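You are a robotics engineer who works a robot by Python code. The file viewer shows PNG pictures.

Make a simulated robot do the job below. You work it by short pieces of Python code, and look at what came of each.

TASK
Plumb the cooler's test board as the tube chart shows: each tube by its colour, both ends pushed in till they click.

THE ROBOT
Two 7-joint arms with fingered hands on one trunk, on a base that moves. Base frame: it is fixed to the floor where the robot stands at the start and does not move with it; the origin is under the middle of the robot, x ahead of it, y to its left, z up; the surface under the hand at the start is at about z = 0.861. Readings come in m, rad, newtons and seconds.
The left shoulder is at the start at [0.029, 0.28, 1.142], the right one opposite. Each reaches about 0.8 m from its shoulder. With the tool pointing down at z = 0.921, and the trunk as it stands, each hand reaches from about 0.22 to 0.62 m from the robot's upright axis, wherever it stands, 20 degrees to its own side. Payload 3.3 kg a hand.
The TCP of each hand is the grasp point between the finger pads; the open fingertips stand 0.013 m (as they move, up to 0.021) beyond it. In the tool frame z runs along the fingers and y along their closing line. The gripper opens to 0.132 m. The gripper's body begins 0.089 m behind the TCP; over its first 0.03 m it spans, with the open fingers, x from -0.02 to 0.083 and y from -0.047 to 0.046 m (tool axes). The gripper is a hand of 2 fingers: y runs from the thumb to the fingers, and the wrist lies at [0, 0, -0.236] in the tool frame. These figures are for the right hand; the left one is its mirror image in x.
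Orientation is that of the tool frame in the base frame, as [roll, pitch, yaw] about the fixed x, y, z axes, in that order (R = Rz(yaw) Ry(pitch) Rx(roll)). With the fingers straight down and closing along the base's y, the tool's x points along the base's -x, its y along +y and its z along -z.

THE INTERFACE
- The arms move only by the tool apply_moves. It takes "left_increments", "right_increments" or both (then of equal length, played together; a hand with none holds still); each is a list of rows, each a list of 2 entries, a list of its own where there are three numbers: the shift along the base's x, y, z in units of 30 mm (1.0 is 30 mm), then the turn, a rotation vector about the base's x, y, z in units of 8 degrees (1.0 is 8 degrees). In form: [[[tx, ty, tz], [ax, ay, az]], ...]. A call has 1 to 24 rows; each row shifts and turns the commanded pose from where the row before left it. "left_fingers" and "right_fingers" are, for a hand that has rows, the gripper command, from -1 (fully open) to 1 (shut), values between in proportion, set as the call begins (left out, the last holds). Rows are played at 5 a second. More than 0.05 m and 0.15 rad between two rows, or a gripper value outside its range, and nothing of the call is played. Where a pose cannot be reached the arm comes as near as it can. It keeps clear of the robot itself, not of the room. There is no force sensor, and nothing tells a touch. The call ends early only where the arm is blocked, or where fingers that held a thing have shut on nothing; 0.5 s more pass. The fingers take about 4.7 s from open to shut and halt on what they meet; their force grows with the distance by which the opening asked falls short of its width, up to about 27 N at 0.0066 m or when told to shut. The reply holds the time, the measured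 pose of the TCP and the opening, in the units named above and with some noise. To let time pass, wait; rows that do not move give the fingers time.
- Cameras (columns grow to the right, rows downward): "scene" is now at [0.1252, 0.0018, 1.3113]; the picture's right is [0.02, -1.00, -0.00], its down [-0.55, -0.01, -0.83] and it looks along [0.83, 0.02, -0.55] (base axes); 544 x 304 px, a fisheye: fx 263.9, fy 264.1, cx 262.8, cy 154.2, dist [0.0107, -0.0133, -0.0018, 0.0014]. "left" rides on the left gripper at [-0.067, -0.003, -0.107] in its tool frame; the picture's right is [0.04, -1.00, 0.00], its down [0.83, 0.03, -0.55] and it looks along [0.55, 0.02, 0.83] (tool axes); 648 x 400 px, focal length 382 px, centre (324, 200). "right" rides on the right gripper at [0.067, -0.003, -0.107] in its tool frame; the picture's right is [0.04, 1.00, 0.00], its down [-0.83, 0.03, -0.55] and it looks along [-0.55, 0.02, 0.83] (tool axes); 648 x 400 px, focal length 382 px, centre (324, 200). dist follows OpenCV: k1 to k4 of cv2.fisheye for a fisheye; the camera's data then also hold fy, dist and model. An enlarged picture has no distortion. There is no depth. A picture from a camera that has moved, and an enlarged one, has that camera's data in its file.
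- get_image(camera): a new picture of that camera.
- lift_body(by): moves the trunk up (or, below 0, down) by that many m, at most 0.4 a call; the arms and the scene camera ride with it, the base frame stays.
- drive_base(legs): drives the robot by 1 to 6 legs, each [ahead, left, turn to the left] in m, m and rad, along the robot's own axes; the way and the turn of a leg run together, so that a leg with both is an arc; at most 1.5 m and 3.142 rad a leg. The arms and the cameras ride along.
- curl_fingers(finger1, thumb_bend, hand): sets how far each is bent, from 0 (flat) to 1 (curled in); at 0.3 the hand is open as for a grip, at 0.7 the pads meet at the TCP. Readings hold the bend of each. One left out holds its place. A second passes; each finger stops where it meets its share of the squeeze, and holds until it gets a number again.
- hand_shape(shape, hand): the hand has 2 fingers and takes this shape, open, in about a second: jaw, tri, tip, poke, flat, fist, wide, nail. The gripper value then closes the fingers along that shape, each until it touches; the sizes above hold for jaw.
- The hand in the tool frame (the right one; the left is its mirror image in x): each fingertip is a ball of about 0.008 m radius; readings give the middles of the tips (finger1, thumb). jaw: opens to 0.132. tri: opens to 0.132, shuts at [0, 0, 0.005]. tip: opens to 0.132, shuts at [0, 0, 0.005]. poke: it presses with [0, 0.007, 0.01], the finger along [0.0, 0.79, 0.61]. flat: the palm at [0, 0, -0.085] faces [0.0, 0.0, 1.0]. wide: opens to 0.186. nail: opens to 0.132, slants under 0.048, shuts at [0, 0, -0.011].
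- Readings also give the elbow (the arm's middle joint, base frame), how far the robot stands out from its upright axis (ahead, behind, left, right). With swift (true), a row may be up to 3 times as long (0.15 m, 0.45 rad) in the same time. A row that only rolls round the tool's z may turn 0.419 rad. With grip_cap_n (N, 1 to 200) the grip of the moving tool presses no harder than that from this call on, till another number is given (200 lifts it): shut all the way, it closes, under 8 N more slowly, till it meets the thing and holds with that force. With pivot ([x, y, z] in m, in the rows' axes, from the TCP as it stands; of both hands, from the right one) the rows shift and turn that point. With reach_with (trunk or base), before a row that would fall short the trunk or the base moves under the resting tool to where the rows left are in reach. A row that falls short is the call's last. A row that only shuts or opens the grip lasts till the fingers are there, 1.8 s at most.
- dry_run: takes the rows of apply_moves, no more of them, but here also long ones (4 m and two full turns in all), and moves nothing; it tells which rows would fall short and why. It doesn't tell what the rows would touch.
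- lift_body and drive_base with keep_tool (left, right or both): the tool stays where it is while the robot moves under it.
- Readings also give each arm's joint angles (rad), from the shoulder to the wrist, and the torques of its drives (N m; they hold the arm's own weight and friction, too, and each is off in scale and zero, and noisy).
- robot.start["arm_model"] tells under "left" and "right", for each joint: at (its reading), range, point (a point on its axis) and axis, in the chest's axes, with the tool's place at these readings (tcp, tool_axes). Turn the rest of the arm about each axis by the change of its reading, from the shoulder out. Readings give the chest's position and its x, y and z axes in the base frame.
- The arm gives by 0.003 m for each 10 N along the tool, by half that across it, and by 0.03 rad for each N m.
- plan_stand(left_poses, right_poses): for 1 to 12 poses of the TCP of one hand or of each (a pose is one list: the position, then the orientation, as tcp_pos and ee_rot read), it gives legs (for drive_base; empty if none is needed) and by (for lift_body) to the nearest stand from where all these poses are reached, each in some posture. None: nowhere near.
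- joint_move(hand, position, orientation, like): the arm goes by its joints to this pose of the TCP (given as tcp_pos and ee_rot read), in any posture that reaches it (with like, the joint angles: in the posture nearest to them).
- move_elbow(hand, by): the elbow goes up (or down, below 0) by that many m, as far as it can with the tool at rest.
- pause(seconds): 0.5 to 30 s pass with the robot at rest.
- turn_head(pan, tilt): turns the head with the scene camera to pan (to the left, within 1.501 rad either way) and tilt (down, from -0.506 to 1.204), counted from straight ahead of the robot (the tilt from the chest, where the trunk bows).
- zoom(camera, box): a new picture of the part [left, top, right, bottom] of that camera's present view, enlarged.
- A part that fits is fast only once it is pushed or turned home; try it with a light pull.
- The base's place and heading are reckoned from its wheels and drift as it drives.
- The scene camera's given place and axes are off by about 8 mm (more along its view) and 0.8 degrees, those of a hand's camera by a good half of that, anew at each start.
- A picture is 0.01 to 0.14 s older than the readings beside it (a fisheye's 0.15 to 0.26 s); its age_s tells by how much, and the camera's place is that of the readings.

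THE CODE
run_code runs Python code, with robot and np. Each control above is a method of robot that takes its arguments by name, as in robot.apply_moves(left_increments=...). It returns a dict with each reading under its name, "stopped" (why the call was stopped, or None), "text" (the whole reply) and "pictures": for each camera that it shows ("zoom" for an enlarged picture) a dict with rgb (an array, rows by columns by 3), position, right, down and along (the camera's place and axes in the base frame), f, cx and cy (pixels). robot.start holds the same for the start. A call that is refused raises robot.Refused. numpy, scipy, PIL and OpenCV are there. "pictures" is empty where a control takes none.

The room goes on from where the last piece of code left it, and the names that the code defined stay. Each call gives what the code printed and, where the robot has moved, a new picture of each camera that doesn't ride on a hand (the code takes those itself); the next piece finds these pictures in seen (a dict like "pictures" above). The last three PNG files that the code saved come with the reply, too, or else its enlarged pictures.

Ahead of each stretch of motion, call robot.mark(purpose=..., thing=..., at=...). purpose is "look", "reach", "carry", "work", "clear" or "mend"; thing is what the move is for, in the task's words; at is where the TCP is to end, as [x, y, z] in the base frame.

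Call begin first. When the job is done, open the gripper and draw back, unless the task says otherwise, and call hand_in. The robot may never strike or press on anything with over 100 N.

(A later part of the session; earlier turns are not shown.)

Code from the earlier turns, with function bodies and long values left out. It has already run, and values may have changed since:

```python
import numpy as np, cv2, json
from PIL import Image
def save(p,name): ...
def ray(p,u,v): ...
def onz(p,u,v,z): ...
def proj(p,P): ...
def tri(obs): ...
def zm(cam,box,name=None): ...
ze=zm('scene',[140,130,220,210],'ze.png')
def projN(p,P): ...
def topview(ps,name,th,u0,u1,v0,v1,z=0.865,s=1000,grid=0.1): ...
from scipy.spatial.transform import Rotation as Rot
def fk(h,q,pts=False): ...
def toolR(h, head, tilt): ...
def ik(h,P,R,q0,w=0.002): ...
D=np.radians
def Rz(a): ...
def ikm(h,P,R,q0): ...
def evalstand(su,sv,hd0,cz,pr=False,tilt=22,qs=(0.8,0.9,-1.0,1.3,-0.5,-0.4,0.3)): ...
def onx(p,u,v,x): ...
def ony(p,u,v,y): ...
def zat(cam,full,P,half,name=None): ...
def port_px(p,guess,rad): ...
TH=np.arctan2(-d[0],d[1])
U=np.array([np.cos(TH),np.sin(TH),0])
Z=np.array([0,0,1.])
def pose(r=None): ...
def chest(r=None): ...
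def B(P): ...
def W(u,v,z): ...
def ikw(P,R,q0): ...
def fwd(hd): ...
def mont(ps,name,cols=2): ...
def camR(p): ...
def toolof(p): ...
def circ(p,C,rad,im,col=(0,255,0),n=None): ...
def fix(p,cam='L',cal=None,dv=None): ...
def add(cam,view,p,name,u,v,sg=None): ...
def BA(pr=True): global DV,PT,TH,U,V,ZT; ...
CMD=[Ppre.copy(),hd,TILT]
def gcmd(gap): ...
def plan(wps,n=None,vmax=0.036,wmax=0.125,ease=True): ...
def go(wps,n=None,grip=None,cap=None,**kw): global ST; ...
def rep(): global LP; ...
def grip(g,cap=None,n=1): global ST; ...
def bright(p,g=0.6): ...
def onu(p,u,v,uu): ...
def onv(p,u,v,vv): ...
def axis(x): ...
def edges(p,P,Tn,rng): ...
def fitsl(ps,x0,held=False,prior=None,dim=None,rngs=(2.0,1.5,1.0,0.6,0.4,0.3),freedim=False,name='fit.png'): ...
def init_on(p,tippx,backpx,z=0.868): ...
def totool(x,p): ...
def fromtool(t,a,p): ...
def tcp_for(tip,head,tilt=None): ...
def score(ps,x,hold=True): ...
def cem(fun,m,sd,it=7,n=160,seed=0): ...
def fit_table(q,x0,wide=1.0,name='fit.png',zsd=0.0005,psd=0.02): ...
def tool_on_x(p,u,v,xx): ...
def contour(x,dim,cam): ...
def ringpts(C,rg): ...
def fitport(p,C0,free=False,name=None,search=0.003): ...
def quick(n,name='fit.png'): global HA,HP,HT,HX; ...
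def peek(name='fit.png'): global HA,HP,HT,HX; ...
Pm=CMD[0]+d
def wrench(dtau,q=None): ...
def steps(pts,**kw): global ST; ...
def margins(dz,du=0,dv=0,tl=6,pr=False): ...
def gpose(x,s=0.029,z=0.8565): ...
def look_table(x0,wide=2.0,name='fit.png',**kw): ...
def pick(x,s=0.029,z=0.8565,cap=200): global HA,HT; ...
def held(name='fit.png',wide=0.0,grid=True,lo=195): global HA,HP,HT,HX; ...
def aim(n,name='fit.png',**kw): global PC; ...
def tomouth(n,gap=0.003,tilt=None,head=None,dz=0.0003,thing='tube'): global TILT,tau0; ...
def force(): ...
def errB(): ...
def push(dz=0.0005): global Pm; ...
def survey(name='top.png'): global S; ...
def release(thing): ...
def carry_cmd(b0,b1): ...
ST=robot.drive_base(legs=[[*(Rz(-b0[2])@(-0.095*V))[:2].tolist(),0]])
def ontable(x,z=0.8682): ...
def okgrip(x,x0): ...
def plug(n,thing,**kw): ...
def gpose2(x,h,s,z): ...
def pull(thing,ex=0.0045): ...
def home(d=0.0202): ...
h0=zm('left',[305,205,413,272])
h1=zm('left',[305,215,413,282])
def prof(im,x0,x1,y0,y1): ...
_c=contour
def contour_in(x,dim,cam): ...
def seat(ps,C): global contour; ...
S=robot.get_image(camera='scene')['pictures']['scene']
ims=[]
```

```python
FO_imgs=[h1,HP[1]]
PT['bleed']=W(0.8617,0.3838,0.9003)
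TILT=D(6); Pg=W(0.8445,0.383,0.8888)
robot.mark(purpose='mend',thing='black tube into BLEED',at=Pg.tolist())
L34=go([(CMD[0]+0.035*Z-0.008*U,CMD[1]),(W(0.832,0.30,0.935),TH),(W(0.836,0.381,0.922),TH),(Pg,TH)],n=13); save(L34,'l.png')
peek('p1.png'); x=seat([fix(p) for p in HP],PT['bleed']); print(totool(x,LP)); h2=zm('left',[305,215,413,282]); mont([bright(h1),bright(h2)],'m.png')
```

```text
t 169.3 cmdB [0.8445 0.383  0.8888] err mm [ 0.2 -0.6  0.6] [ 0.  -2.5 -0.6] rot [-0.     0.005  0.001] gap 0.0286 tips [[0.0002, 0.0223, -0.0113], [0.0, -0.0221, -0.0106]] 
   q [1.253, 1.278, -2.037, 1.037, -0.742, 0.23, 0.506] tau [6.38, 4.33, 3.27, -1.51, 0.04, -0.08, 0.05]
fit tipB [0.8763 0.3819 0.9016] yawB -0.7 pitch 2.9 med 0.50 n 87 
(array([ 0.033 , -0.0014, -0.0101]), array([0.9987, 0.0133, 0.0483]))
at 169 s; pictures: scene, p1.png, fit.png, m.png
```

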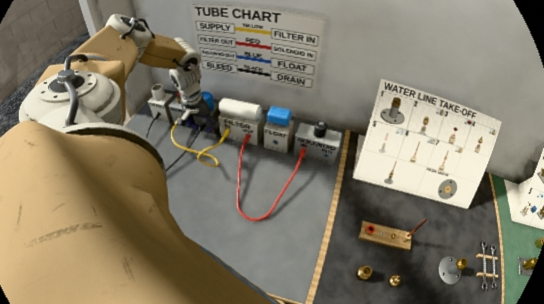

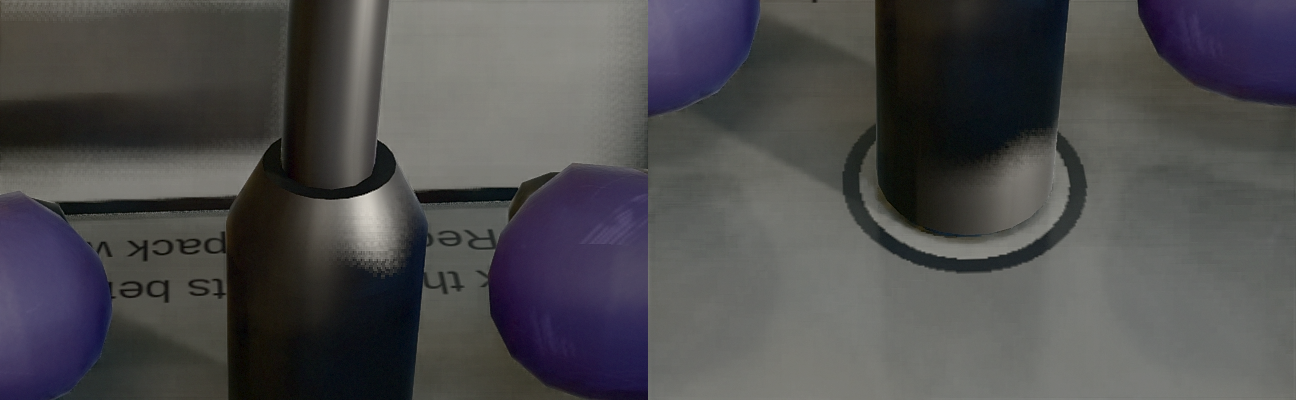

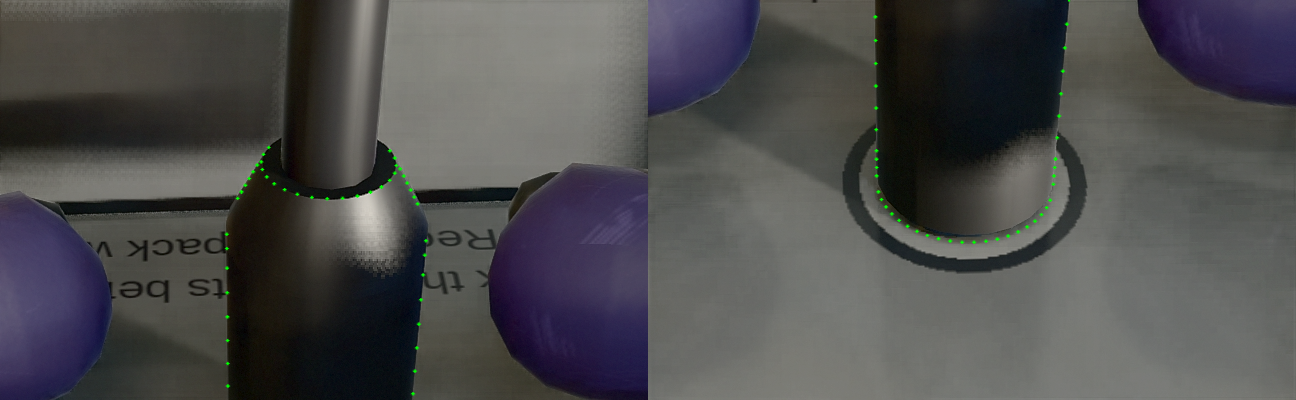

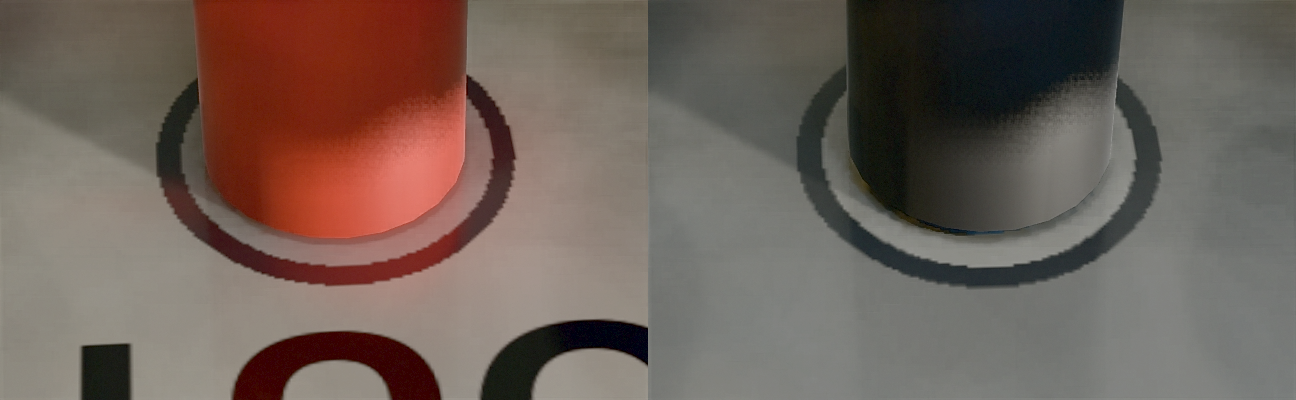

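```python
tau0=np.array(ST['left_joint torques'])
grip(1.0); print(force()); k0=zm('left',[305,205,413,272])
P0=CMD[0].copy(); robot.mark(purpose='work',thing='black tube into BLEED',at=(P0+0.007*U).tolist())
steps([P0+0.0035*U+0.0005*Z,P0+0.007*U+0.001*Z]); print(force()); k1=zm('left',[305,205,413,272])
pull('black tube in BLEED',0.005); k2=zm('left',[305,205,413,272]); mont([bright(k) for k in (h2,k0,k1,k2)],'m.png')
```

```text
None
t 171.3 cmdB [0.8445 0.383  0.8888] err mm [-0.4 -0.6  0.1] [-0.8 -1.4 -1.3] rot [0.001 0.005 0.001] gap 0.0076 tips [[0.0001, 0.0105, -0.0118], [0.0006, -0.0129, -0.0122]] 
   q [1.253, 1.283, -2.035, 1.042, -0.744, 0.227, 0.506] tau [7.26, 4.49, 3.54, -1.97, -0.02, -0.07, 0.06]
[-0.5209  0.1019  3.7819]
t 172.0 cmdB [0.8515 0.383  0.8898] err mm [-6.4 -0.3 -1.2] [-5.8  0.5  0.7] rot [0.002 0.011 0.001] gap 0.0072 tips [[-0.0005, 0.0105, -0.0119], [0.0001, -0.0126, -0.0125]] 
   q [1.25, 1.26, -2.039, 1.002, -0.75, 0.251, 0.496] tau [11.32, 4.39, 6.19, -5.63, 2.96, -1.68, 0.03]
[11.5784  1.7865  4.4945]
t 172.9 cmdB [0.8404 0.383  0.8898] err mm [ 4.9 -0.5  0. ] [ 2.5 -0.9  0.8] rot [0.002 0.002 0.003] gap 0.0073 tips [[-0.0005, 0.0105, -0.0119], [0.0003, -0.0119, -0.0122]] 
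   q [1.257, 1.297, -2.026, 1.068, -0.747, 0.208, 0.506] tau [5.54, 4.96, 2.43, -0.1, -1.68, 0.87, 0.06]
F [-7.6695 -0.9458  6.5373]
at 173 s; pictures: scene, p3.png, m.png
```

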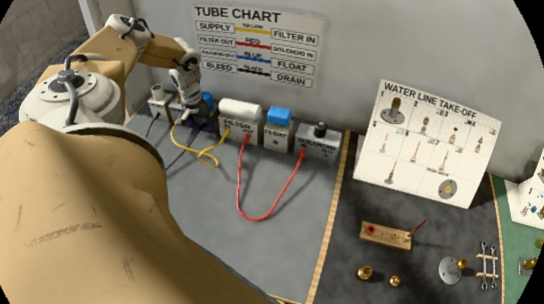

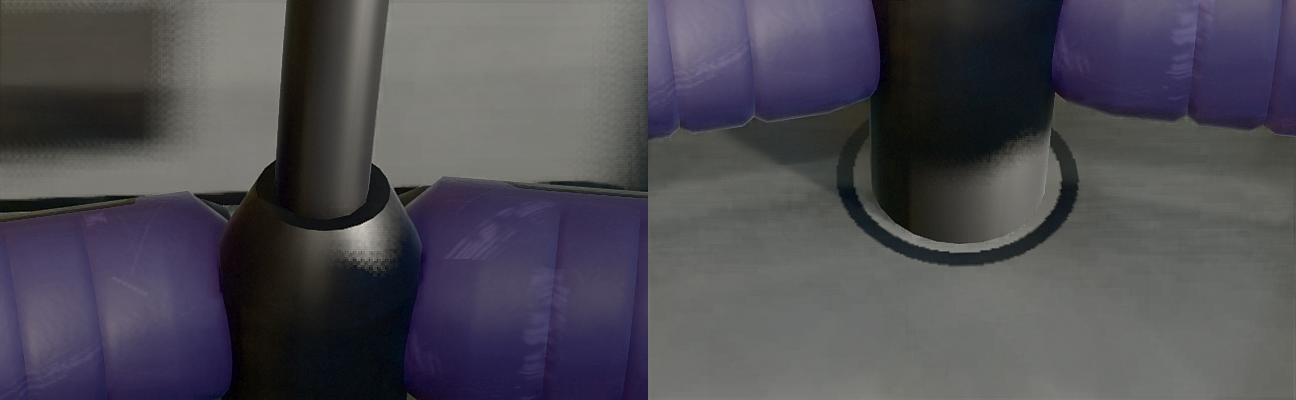

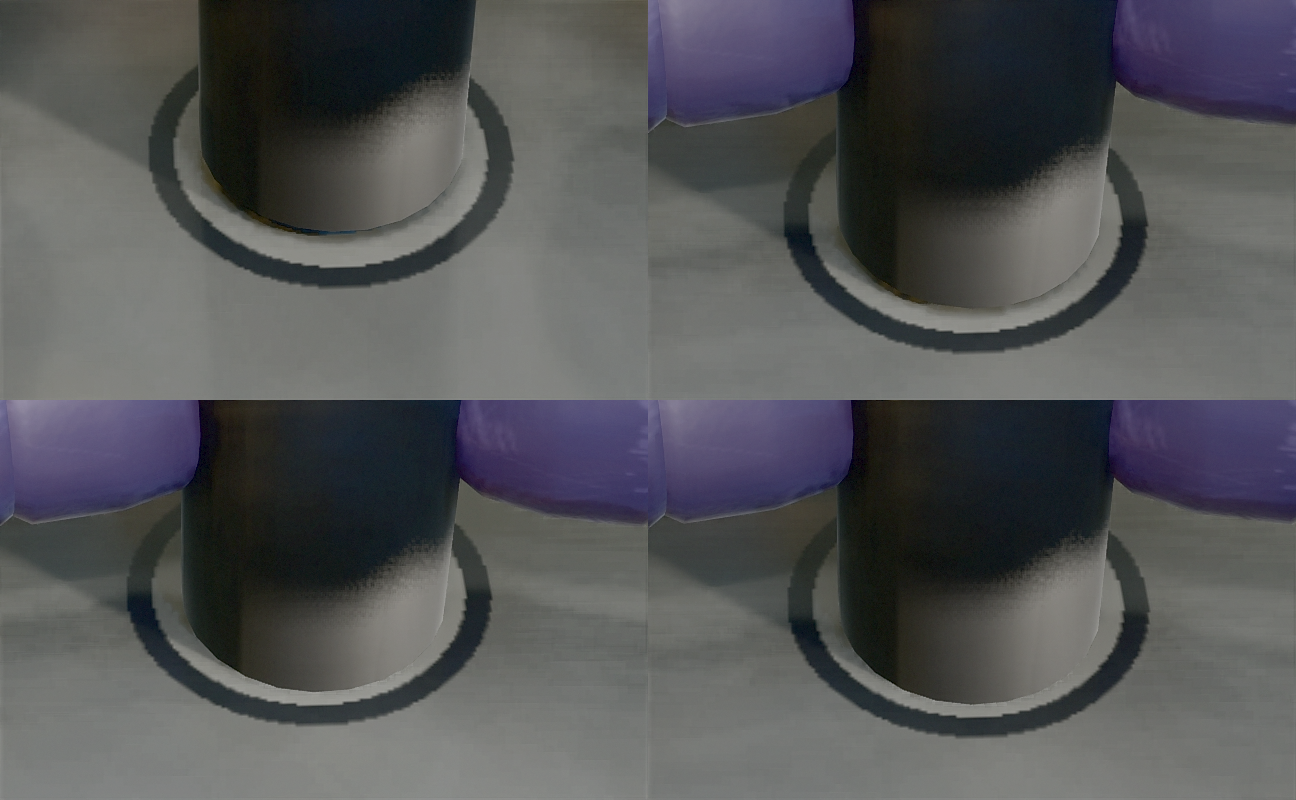

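```python
release('black tube'); k3=zm('left',[305,215,413,282]); mont([bright(k) for k in (h2,k3)],'m.png'); save(LP,'l.png'); peek('p1.png'); x=seat([fix(p) for p in HP],PT['bleed'])
mont([bright(k) for k in (h2,k3)],'m.png')
```

```text
None
t 174.9 cmdB [0.8404 0.383  0.8898] err mm [ 0.7 -0.   1. ] [-0.5  0.7 -0.9] rot [0.001 0.006 0.001] gap 0.0295 tips [[-0.0003, 0.0224, -0.0107], [0.0, -0.0225, -0.0128]] 
   q [1.251, 1.299, -2.026, 1.07, -0.745, 0.209, 0.508] tau [6.21, 3.57, 3.37, -1.82, 0.06, -0.02, 0.08]
fit tipB [0.8769 0.3839 0.9009] yawB -1.5 pitch 1.5 med 0.43 n 88
at 175 s; pictures: scene, p1.png, fit.png, m.png
```

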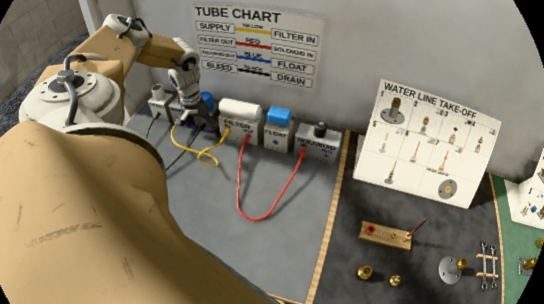

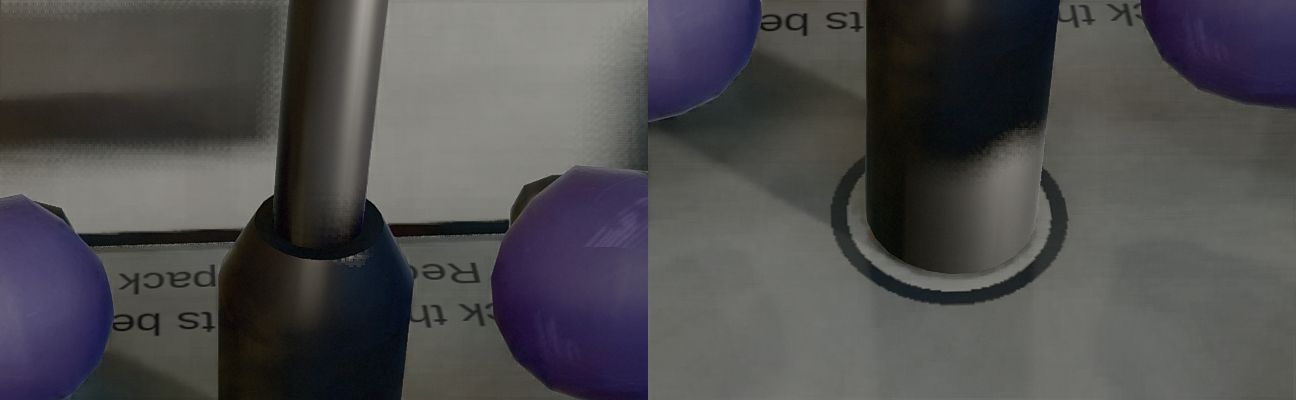

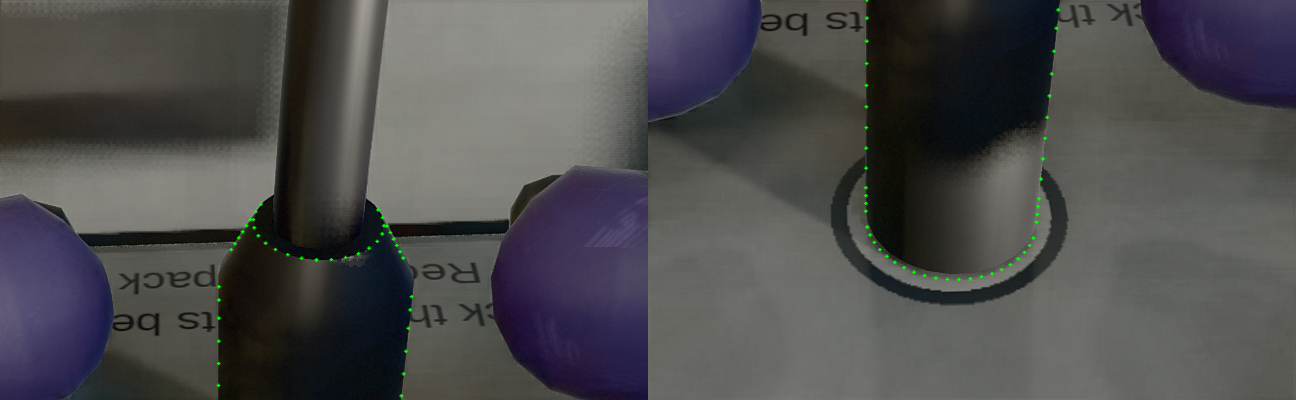

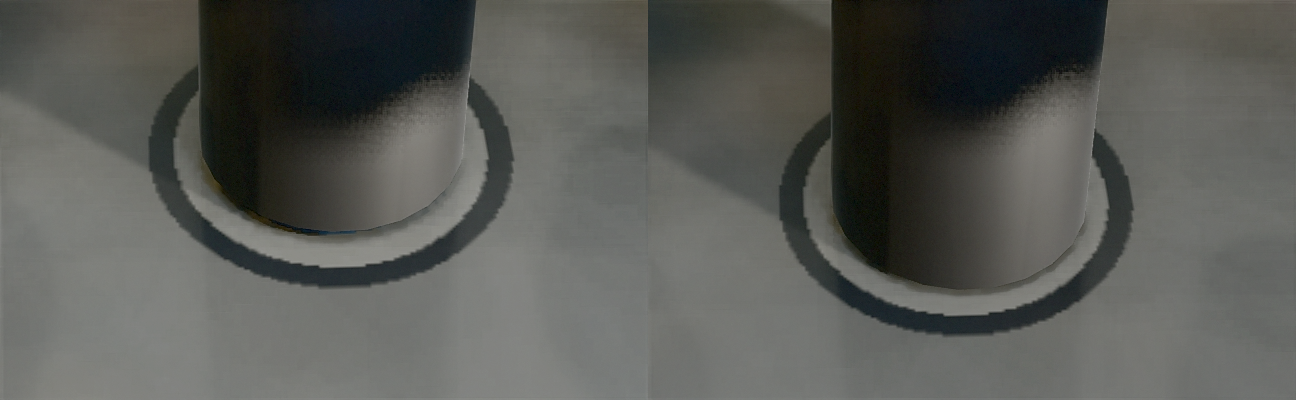

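```python
q0_=fix(ze,'S'); xf_old=init_on(q0_,(417,339),(380,284)); xn_old=init_on(q0_,(231,407),(201,345)); sh=W(0.548,0.394,0.868)-xf_old[:3]
xu=xn_old.copy(); xu[:3]+=sh; print(B(sh),B(xu[:3]),np.degrees(xu[3]-TH),np.degrees(xf_old[3]-TH))
TILT=D(4); Pg=gpose(xu,s=0.0295,z=0.895)
wps=[(W(0.83,0.388,0.935),TH,D(6)),(W(0.75,0.43,0.965),TH-D(35)),(W(0.57,0.45,0.94),TH-D(110)),(Pg,xu[3])]
rows,X=plan(wps); dr=robot.dry_run(left_increments=rows[:24])['text']; print(len(rows),dr)
print(ikw(gpose(xu),toolR('left',xu[3],TILT),[0.8,1.6,-2,1.9,-0.3,-0.3,-1.5]))
if 'every row' in dr:
    robot.mark(purpose='reach',thing='blue tube',at=Pg.tolist())
    L35=go(wps); save(L35,'l.png'); xu2=look_table(xu,4)
```

```text
[-0.0094  0.0111 -0.    ] [0.4829 0.4415 0.868 ] -126.67025293422289 -126.40625975461137
23 every row is in reach
left fingertips at the last pose, as now bent (base frame): [[0.617, 0.286, 0.906], [0.641, 0.25, 0.907]]
(array([ 0.2184,  1.6488, -2.0672,  1.8063,  0.2726, -0.0837, -1.7004]), np.float64(3.652031724287298e-06), np.float64(0.49838939002185123))
t 180.3 cmdB [0.4997 0.4649 0.895 ] err mm [ 0.8 -1.7  0.7] [ 0.1  1.  -0.5] rot [ 0.004 -0.004  0.   ] gap 0.0295 tips [[-0.0003, 0.0224, -0.0107], [0.0, -0.0225, -0.0128]] 
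   q [1.382, 2.243, -2.426, 1.916, -0.599, -0.12, -2.093] tau [-5.06, 1.41, 3.01, 0.44, -0.16, 0.07, 0.09]
fit tipB [0.5001 0.4232 0.8655] yawB -127.2 pitch -0.2 med 0.32 n 87
at 180 s; pictures: scene, l.png, fit.png
```

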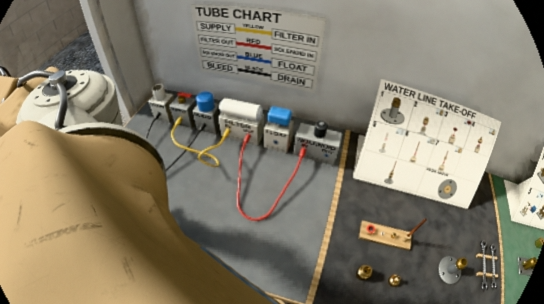

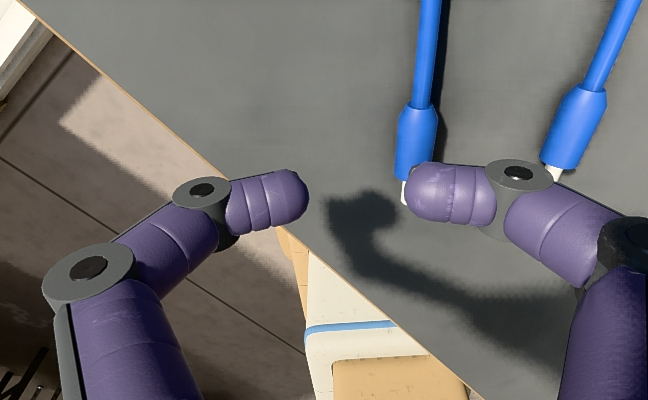

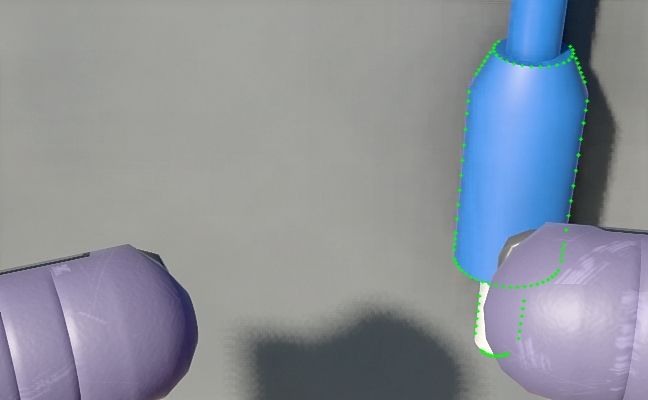

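```python
xf=init_on(fix(LP),(549,178),(591,88)); print('far',B(xf[:3]),np.degrees(xf[3]-TH))
xu2=ontable(xu2); Pg=gpose(xu2,s=0.0295,z=0.882); robot.mark(purpose='reach',thing='blue tube',at=gpose(xu2).tolist())
go([(Pg,xu2[3])],n=4); xu3=look_table(xu2,1.5,name='z.png')
if abs(xu3[2]-0.868)<0.003: x=pick(ontable(xu3),s=0.0295); save(LP,'l.png')
```

```text
far [0.5521 0.3992 0.868 ] -130.7668920426944
t 181.3 cmdB [0.5178 0.4485 0.882 ] err mm [-0.7 -0.   1.3] [-2.4  0.2  0.2] rot [ 0.003 -0.002 -0.001] gap 0.0295 tips [[-0.0003, 0.0224, -0.0107], [0.0, -0.0225, -0.0128]] 
   q [1.454, 2.18, -2.466, 1.909, -0.62, -0.159, -2.042] tau [-4.75, 1.31, 2.93, 0.77, -0.09, 0.11, 0.06]
fit tipB [0.498  0.4218 0.8663] yawB -127.0 pitch -0.0 med 0.25 n 102 
t 182.8 cmdB [0.5182 0.4463 0.8565] err mm [ 1.  -0.6  3.9] [-1.1  0.3  2.5] rot [ 0.003 -0.002  0.005] gap 0.0297 tips [[-0.0002, 0.0217, -0.0124], [0.0, -0.0225, -0.0128]] 
   q [1.689, 2.253, -2.553, 1.82, -0.74, -0.213, -2.129] tau [-4.4, -1.78, 2.96, 1.43, -0.03, 0.36, 0.09]
None
t 184.5 cmdB [0.5182 0.4463 0.8565] err mm [ 0.4 -1.1  1.8] [-0.8  0.4  0.9] rot [ 0.003 -0.002  0.004] gap 0.0099 tips [[-0.0003, 0.0107, -0.0136], [0.0003, -0.0143, -0.0135]] 
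   q [1.693, 2.251, -2.559, 1.82, -0.738, -0.213, -2.129] tau [-5.07, -1.87, 3.25, 1.12, -0.06, 0.04, 0.08]
fit tipB [0.5007 0.4217 0.8671] yawB -126.2 pitch -0.0 med 0.37 n 87 
  in tool tip [ 0.0306 -0.0016 -0.0077] yaw 0.6 pitch -3.8 gripped at s=0.0307 y=-0.0013 z=-0.0098
at 185 s; pictures: scene, z.png, fit.png, l.png
```

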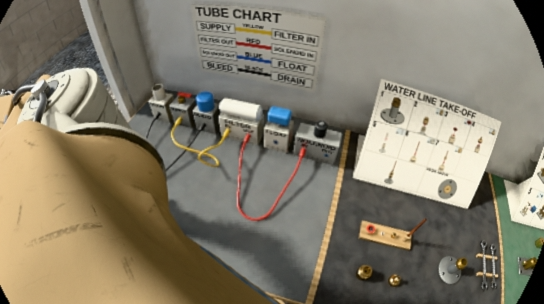

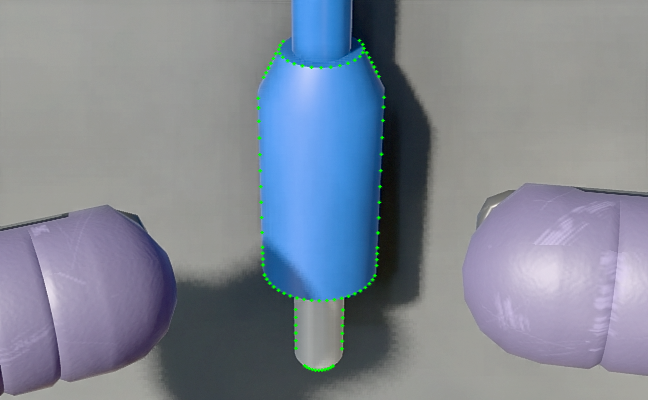

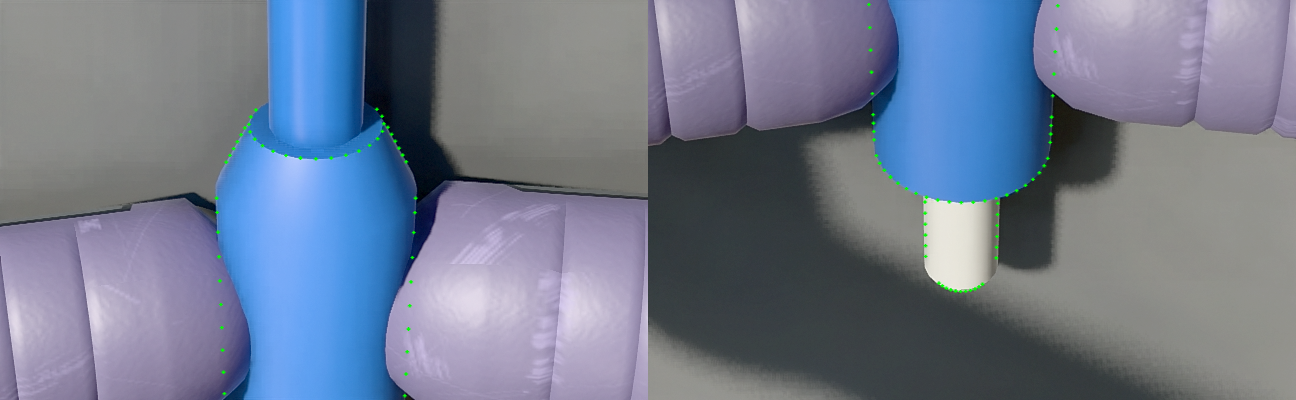

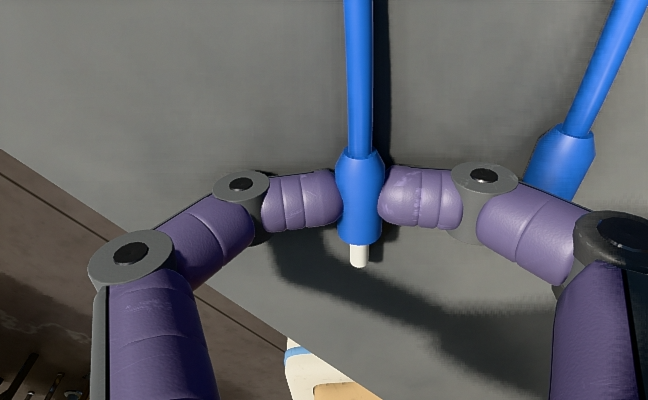

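```python
zs=survey()
TILT=D(5); hI=TH-D(1.5); PT['sout']=W(0.8575,-0.0195,0.9005)
Pt=tcp_for(PT['sout']-0.016*U,hI); P0=CMD[0].copy()
def coarse(wps,n=22):
    rows,X=plan(wps); idx=np.unique(np.round(np.linspace(0,len(X)-1,min(n,len(X)))).astype(int)); X=X[idx]
    return len(rows),[[((b[:3]-a[:3])/0.03).tolist(),(Rot.from_matrix(toolR('left',b[3],b[4])@toolR('left',a[3],a[4]).T).as_rotvec()/D(8)).tolist()] for a,b in zip(X[:-1],X[1:])]
PATH={}
for uu in (0.50,0.53,0.56):
    wps=[(P0+0.012*Z,CMD[1],D(4)),(W(uu-0.01,0.35,0.885),TH-D(95),D(4)),(W(uu,0.15,0.885),TH-D(85),D(4)),(W(uu+0.04,0.0,0.89),TH-D(50),D(4)),(W(0.70,-0.04,0.895),TH-D(8)),(Pt,hI)]
    n,rows=coarse(wps); PATH[uu]=wps; print(uu,n,robot.dry_run(left_increments=rows)['text'])
```

```text
0.5 30 left hand would fall short: row 6, 7, 8, 9, 10, 11, 12, 13, 14, 15, 16, 17, 18, 19, 20, 21 (row 6: joint 2, 3 at its end (1 is at the shoulder); short by 0.032 m and 0.035 rad; another posture of the arm reaches the last pose; with reach_with the robot looks for a place from which the rows are in reach)
left fingertips at the last pose, as now bent (base frame): [[0.752, -0.305, 0.903], [0.76, -0.283, 0.904]]
0.53 30 left hand would fall short: row 6, 7, 8, 9, 10, 11, 12, 13, 14, 15, 16, 17, 18, 19, 20, 21 (row 6: joint 2, 3, 5 at its end (1 is at the shoulder); short by 0.019 m and 0.017 rad; another posture of the arm reaches the last pose; with reach_with the robot looks for a place from which the rows are in reach)
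left fingertips at the last pose, as now bent (base frame): [[0.752, -0.305, 0.903], [0.76, -0.283, 0.904]]
0.56 30 left hand would fall short: row 6, 7, 8, 9, 10, 11, 12, 13, 14, 15, 16, 17, 18, 19, 20, 21 (row 6: joint 3, 5 at its end (1 is at the shoulder); short by 0.027 m and 0.017 rad; another posture of the arm reaches the last pose; with reach_with the robot looks for a place from which the rows are in reach)
left fingertips at the last pose, as now bent (base frame): [[0.752, -0.305, 0.903], [0.761, -0.283, 0.904]]
at 185 s; pictures: scene, top.png
```

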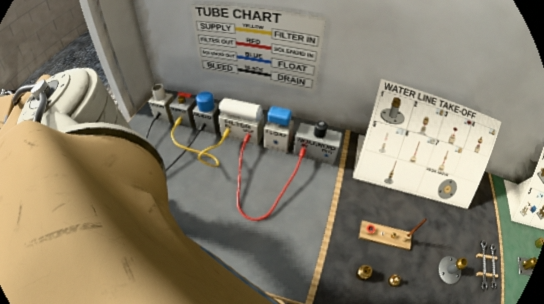

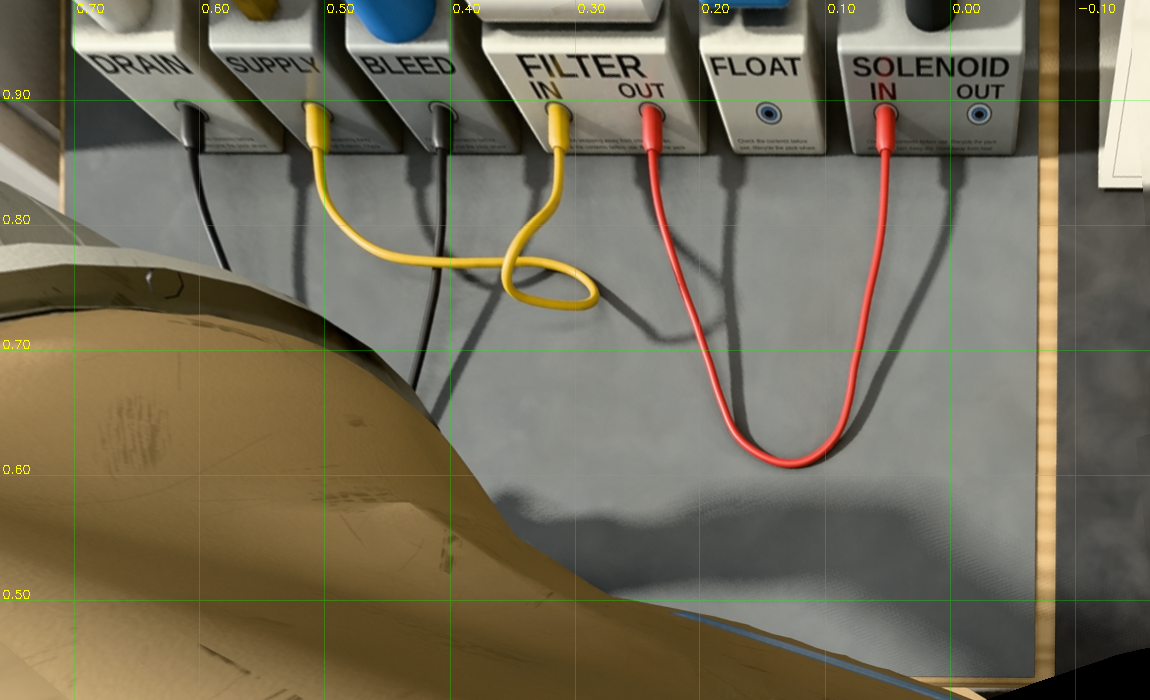

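```python
for dz in (0,0.1):
  for uu in (0.50,0.55,0.60,0.64):
    o=[]
    for v,h in ((0.35,-95),(0.25,-90),(0.15,-85),(0.05,-60)):
        best=max([ikw(W(uu,v,0.885-dz),toolR('left',TH+D(h),D(4)),q0) for q0 in ([0.2,1.5,-1.2,2,0,-0.5,-1],[1.4,1.5,-2.2,2,-0.8,-0.4,-0.5])],key=lambda r:r[2]-100*r[1]); o.append((round(float(best[2]),2),round(float(best[1]),3)))
    print(dz,uu,o,np.round(best[0],2))
for uu in (0.59,0.62,0.65):
    wps=[(P0+0.012*Z,CMD[1],D(4)),(W(uu-0.03,0.36,0.895),TH-D(95),D(4)),(W(uu,0.17,0.90),TH-D(80),D(4)),(W(uu+0.02,0.02,0.90),TH-D(50),D(4)),(W(0.72,-0.035,0.895),TH-D(8)),(Pt,hI)]
    n,rows=coarse(wps); PATH[uu]=wps; print(uu,n,robot.dry_run(left_increments=rows)['text'])
print(B(ST['left_elbow']))
```

```text
0 0.5 [(0.29, 0.0), (0.13, 0.0), (0.13, 0.0), (0.29, 0.0)] [ 1.27  0.37 -2.19  2.23 -1.11 -0.72  1.33]
0 0.55 [(0.37, 0.0), (0.23, 0.0), (0.22, 0.0), (0.37, 0.0)] [ 1.29  0.55 -2.12  2.15 -1.04 -0.62  1.04]
0 0.6 [(0.49, 0.0), (0.35, 0.0), (0.35, 0.0), (0.48, 0.0)] [ 1.32  0.67 -2.08  2.03 -0.99 -0.51  0.81]
0 0.64 [(0.6, 0.0), (0.48, 0.0), (0.48, 0.0), (0.5, 0.0)] [ 1.34  0.72 -2.04  1.92 -0.97 -0.41  0.65]
0.1 0.5 [(0.67, 0.0), (0.54, 0.0), (0.55, 0.0), (0.56, 0.0)] [ 0.88  0.49 -2.01  1.82 -0.84 -0.82  0.69]
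0.1 0.55 [(0.74, 0.0), (0.62, 0.0), (0.63, 0.0), (0.58, 0.0)] [ 0.78  0.62 -1.74  1.74 -0.89 -0.75  0.44]
0.1 0.6 [(0.85, 0.0), (0.73, 0.0), (0.66, 0.0), (0.58, 0.0)] [ 0.99  0.61 -1.98  1.65 -0.76 -0.55  0.44]
0.1 0.64 [(0.97, 0.0), (0.85, 0.0), (0.62, 0.0), (0.52, 0.0)] [ 1.07  0.61 -2.05  1.54 -0.71 -0.41  0.39]
0.59 28 every row is in reach
left fingertips at the last pose, as now bent (base frame): [[0.752, -0.305, 0.903], [0.76, -0.283, 0.903]]
0.62 28 every row is in reach
left fingertips at the last pose, as now bent (base frame): [[0.752, -0.305, 0.903], [0.76, -0.283, 0.903]]
0.65 28 every row is in reach
left fingertips at the last pose, as now bent (base frame): [[0.751, -0.305, 0.903], [0.76, -0.283, 0.903]]
[0.4018 0.4981 1.3167]
at 185 s; pictures: scene
```

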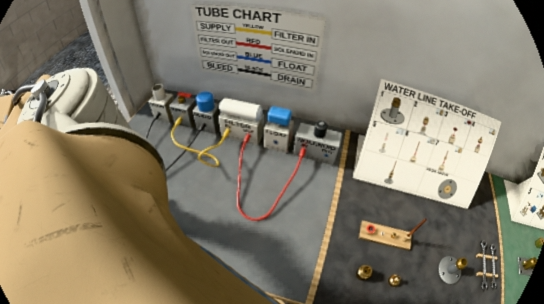

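```python
for uu,z_,tl,h1_,h2_ in [(0.55,0.872,4,-100,-85),(0.55,0.872,4,-115,-100),(0.55,0.872,10,-115,-100),(0.565,0.875,4,-110,-95),(0.53,0.872,8,-120,-110)]:
    wps=[(P0+0.008*Z,CMD[1],D(4)),(W(uu-0.025,0.36,z_),TH+D(h1_),D(tl)),(W(uu,0.17,z_),TH+D(h2_),D(tl)),(W(uu+0.03,0.02,0.89),TH-D(65),D(4)),(W(0.70,-0.04,0.895),TH-D(15)),(Pt,hI)]
    n,rows=coarse(wps); PATH[(uu,tl,h1_)]=wps; print(uu,z_,tl,h1_,n,robot.dry_run(left_increments=rows)['text'][:230])
```

```text
0.55 0.872 4 -100 29 left hand would fall short: row 6, 7, 8, 9, 10, 11, 12, 13, 14, 15, 16, 17, 18, 19, 20, 21 (row 6: joint 2, 3, 5 at its end (1 is at the shoulder); short by 0.015 m and 0.017 rad; another posture of the arm reaches the last pose; 
0.55 0.872 4 -115 25 left hand would fall short: row 5, 6, 7, 8, 9, 10, 11, 12, 13, 14, 15, 16, 17, 18, 19, 20, 21 (row 5: joint 2, 3, 5 at its end (1 is at the shoulder); short by 0.033 m and 0.035 rad; another posture of the arm reaches the last pos
0.55 0.872 10 -115 26 left hand would fall short: row 6, 7, 8, 9, 10, 11, 12, 13, 14, 15, 16, 17, 18, 19, 20, 21 (row 6: joint 2, 3, 5 at its end (1 is at the shoulder); short by 0.037 m and 0.035 rad; another posture of the arm reaches the last pose; 
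0.565 0.875 4 -110 26 left hand would fall short: row 5, 6, 7, 8, 9, 10, 11, 12, 13, 14, 15, 16, 17, 18, 19, 20, 21 (row 5: joint 3, 5 at its end (1 is at the shoulder); short by 0.019 m and 0.017 rad; another posture of the arm reaches the last pose; 
0.53 0.872 8 -120 27 left hand would fall short: row 5, 6, 7, 8, 9, 10, 11, 12, 13, 14, 15, 16, 17, 18, 19, 20, 21 (row 5: joint 2, 3, 5 at its end (1 is at the shoulder); short by 0.018 m and 0.017 rad; another posture of the arm reaches the last pos
at 185 s; pictures: scene
```

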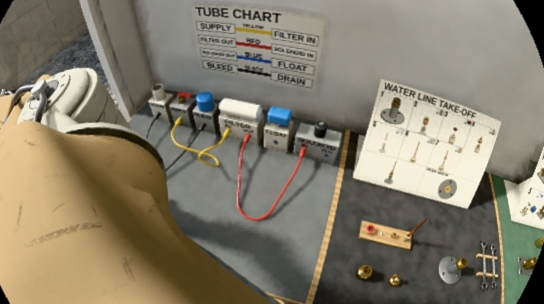

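```python
for uu,u1,z_,h1_,h2_ in [(0.55,0.53,0.875,-75,-70),(0.55,0.54,0.875,-85,-75),(0.55,0.55,0.88,-85,-75),(0.55,0.56,0.885,-90,-80),(0.54,0.525,0.875,-65,-60)]:
    wps=[(P0+0.008*Z,CMD[1],D(4)),(W(u1,0.36,z_),TH+D(h1_),D(4)),(W(uu,0.17,z_),TH+D(h2_),D(4)),(W(uu+0.03,0.02,0.89),TH-D(50),D(4)),(W(0.70,-0.04,0.895),TH-D(12)),(Pt,hI)]
    n,rows=coarse(wps); PATH[(u1,h1_)]=wps; print(uu,u1,z_,h1_,n,robot.dry_run(left_increments=rows)['text'][:230]); print('   ',robot.dry_run(left_increments=plan(wps)[0][:24])['text'][:230])
```

```text
0.55 0.53 0.875 -75 33 left hand would fall short: row 8, 9, 10, 11, 12, 13, 14, 15, 16, 17, 18, 19, 20, 21 (row 8: joint 2, 3, 5 at its end (1 is at the shoulder); short by 0.012 m and 0.0 rad; another posture of the arm reaches the last pose; with rea
    left hand would fall short: row 13, 14, 15, 16, 17, 18, 19, 20, 21, 22, 23, 24 (row 13: joint 2, 3, 5 at its end (1 is at the shoulder); short by 0.011 m and 0.0 rad; another posture of the arm reaches the last pose; with reach_wi
0.55 0.54 0.875 -85 31 left hand would fall short: row 8, 9, 10, 11, 12, 13, 14, 15, 16, 17, 18, 19, 20, 21 (row 8: joint 2, 3, 5 at its end (1 is at the shoulder); short by 0.043 m and 0.035 rad; another posture of the arm reaches the last pose; with r
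    left hand would fall short: row 11, 12, 13, 14, 15, 16, 17, 18, 19, 20, 21, 22, 23, 24 (row 11: joint 2, 3, 5 at its end (1 is at the shoulder); short by 0.01 m and 0.0 rad; another posture of the arm reaches the last pose; with r
0.55 0.55 0.88 -85 30 left hand would fall short: row 8, 9, 10, 11, 12, 13, 14, 15, 16, 17, 18, 19, 20, 21 (row 8: joint 3, 5 at its end (1 is at the shoulder); short by 0.024 m and 0.017 rad; another posture of the arm reaches the last pose; with reac
    left hand would fall short: row 11, 12, 13, 14, 15, 16, 17, 18, 19, 20, 21, 22, 23, 24 (row 11: joint 3, 5 at its end (1 is at the shoulder); short by 0.022 m and 0.017 rad; another posture of the arm reaches the last pose; with r
0.55 0.56 0.885 -90 30 left hand would fall short: row 7, 8, 9, 10, 11, 12, 13, 14, 15, 16, 17, 18, 19, 20, 21 (row 7: joint 3, 5 at its end (1 is at the shoulder); short by 0.012 m and 0.017 rad; another posture of the arm reaches the last pose; with r
    left hand would fall short: row 10, 11, 12, 13, 14, 15, 16, 17, 18, 19, 20, 21, 22, 23, 24 (row 10: joint 3, 5 at its end (1 is at the shoulder); short by 0.011 m and 0.017 rad; another posture of the arm reaches the last pose; wi
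0.54 0.525 0.875 -65 35 left hand would fall short: row 9, 10, 11, 12, 13, 14, 15, 16, 17, 18, 19, 20, 21 (row 9: joint 2, 3 at its end (1 is at the shoulder); short by 0.02 m and 0.0 rad; another posture of the arm reaches the last pose; with reach_with
    left hand would fall short: row 15, 16, 17, 18, 19, 20, 21, 22, 23, 24 (row 15: joint 2, 3 at its end (1 is at the shoulder); short by 0.022 m and 0.0 rad; another posture of the arm reaches the last pose; with reach_with the robo
at 185 s; pictures: scene
```

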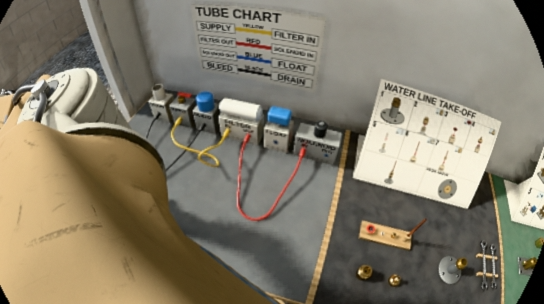

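```python
wps=[(P0+0.014*Z,CMD[1],D(4)),(W(0.575,0.36,0.895),TH-D(92),D(4)),(W(0.605,0.22,0.90),TH-D(80),D(4)),(W(0.60,0.10,0.90),TH-D(75),D(4))]
dr=robot.dry_run(left_increments=plan(wps)[0])['text']; print(dr)
if 'every row' in dr:
    robot.mark(purpose='carry',thing='blue tube',at=Pt.tolist())
    L36=go(wps); save(L36,'l.png'); zs=survey()
```

```text
every row is in reach
left fingertips at the last pose, as now bent (base frame): [[0.588, -0.108, 0.913], [0.612, -0.11, 0.913]]
t 188.9 cmdB [0.6 0.1 0.9] err mm [-0.7 -0.2  0.8] [-2.  -0.5  0.8] rot [ 0.001  0.002 -0.001] gap 0.009 tips [[-0.0002, 0.0115, -0.0124], [0.0003, -0.0143, -0.0135]] 
   q [1.339, 0.894, -2.093, 2.19, -0.972, -0.545, 0.442] tau [7.82, 1.39, 3.81, 2.03, 0.09, 0.02, 0.02]
at 189 s; pictures: scene, l.png, top.png
```

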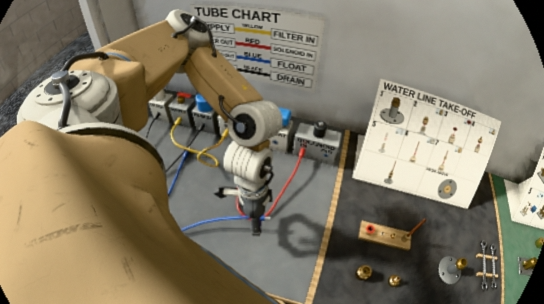

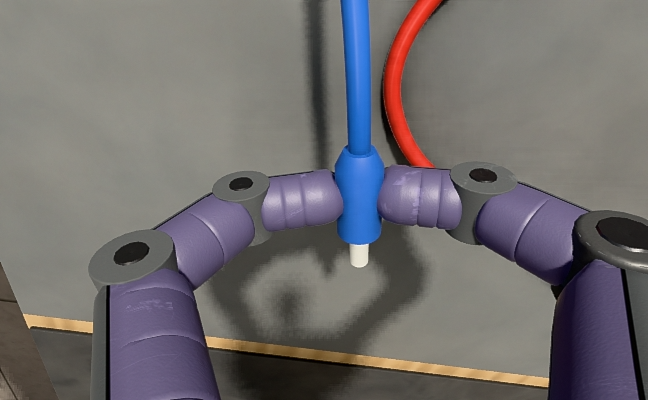

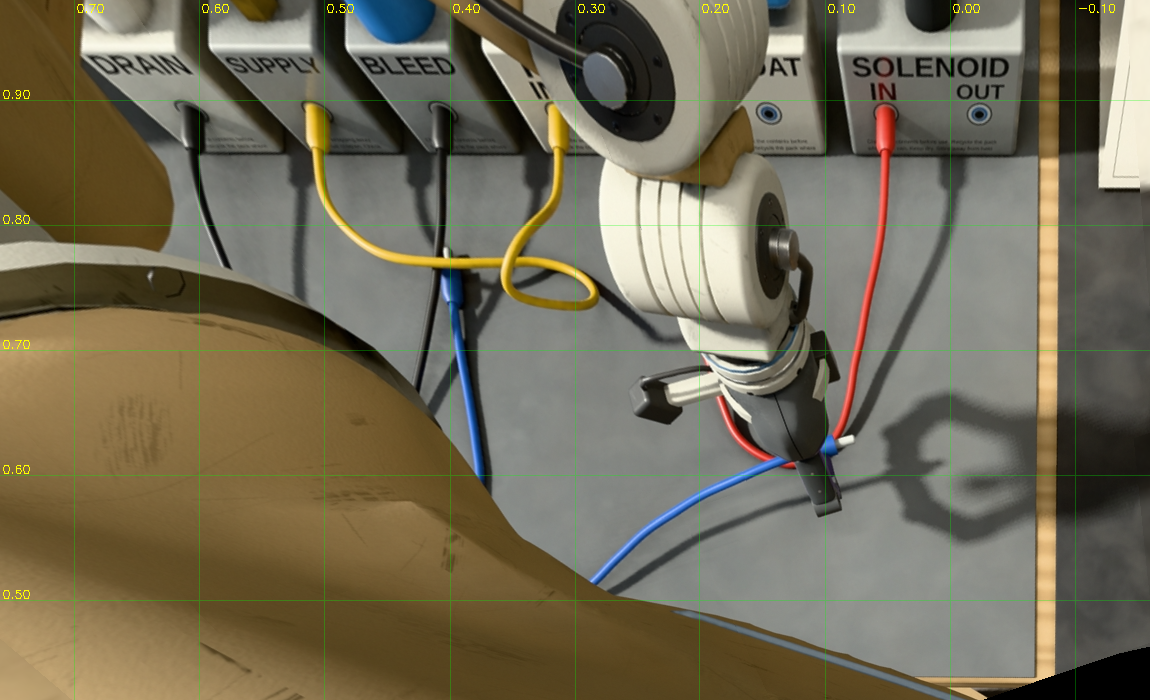

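```python
for px in [(391,268),(384,225),(418,272)]: print(B(onz(fix(S,'S'),*px,0.865)))
wps=[(W(0.56,0.01,0.95),TH-D(80),D(4)),(W(0.53,-0.075,0.99),TH-D(80),D(4))]
dr=robot.dry_run(left_increments=plan(wps)[0])['text']; print(dr)
if 'every row' not in dr:
    wps=[(W(0.58,0.01,0.93),TH-D(80),D(4)),(W(0.565,-0.075,0.95),TH-D(80),D(4))]
    dr=robot.dry_run(left_increments=plan(wps)[0])['text']; print(dr)
if 'every row' in dr:
    L37=go(wps); zs=survey()
```

```text
[ 0.5794 -0.2676  0.865 ]
[ 0.7002 -0.2324  0.865 ]
[ 0.5828 -0.3515  0.865 ]
every row is in reach
left fingertips at the last pose, as now bent (base frame): [[0.463, -0.248, 1.002], [0.486, -0.252, 1.003]]
t 191.5 cmdB [ 0.53  -0.075  0.99 ] err mm [ 0.   0.1 -1. ] [-1.7 -0.5 -0.2] rot [-0.     0.    -0.001] gap 0.0089 tips [[-0.0002, 0.0115, -0.0124], [0.0003, -0.0143, -0.0135]] 
   q [1.621, 0.176, -1.936, 2.098, -1.206, -0.199, 1.08] tau [10.46, 0.33, 4.88, 0.57, -0.01, -0.07, 0.02]
at 192 s; pictures: scene, top.png
```

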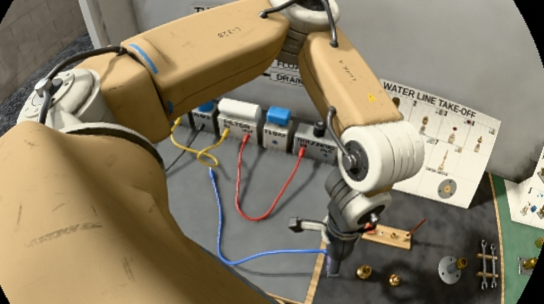

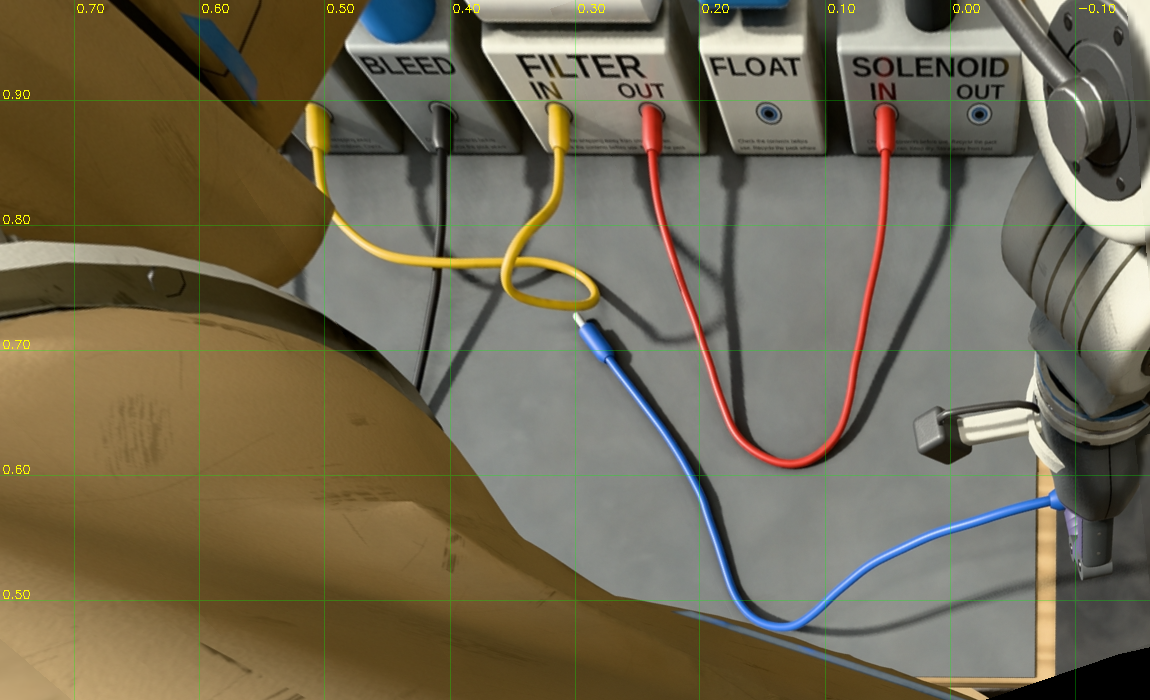

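```python
print(B(onz(fix(S,'S'),362,232,0.865)))
wps=[(W(0.555,-0.125,0.92),TH-D(68),D(4)),(W(0.63,-0.105,0.895),TH-D(35),D(4)),(W(0.73,-0.055,0.892),TH-D(5)),(Pt,hI)]
dr=robot.dry_run(left_increments=plan(wps)[0])['text']; print(dr)
if 'every row' in dr:
    L38=go(wps); save(L38,'l.png'); aim('sout')
```

```text
[ 0.6622 -0.1714  0.865 ]
every row is in reach
left fingertips at the last pose, as now bent (base frame): [[0.752, -0.305, 0.902], [0.76, -0.283, 0.903]]
t 195.7 cmdB [ 0.8116 -0.0204  0.8902] err mm [ 1.4  0.1 -0.5] [-0.9 -0.6  0.1] rot [ 0.003  0.004 -0.   ] gap 0.0088 tips [[-0.0002, 0.0115, -0.0124], [0.0003, -0.0143, -0.0135]] 
   q [1.363, 0.382, -1.984, 0.932, -1.026, 0.04, 1.192] tau [14.7, 0.6, 3.91, -0.63, -0.01, -0.07, 0.1]
fit tipB [ 0.8409 -0.0204  0.9005] yawB -1.4 pitch 2.1 med 0.38 n 86 
  in tool tip [ 0.0307 -0.0013 -0.0077] yaw 0.1 pitch -2.7 gripped at s=0.0307 y=-0.0013 z=-0.0092
port [ 0.8565 -0.0192  0.9007] med 0.39 dist 0.1481 
port-tip mm [15.6  1.2  0.2]
at 196 s; pictures: scene, l.png, fit.png
```

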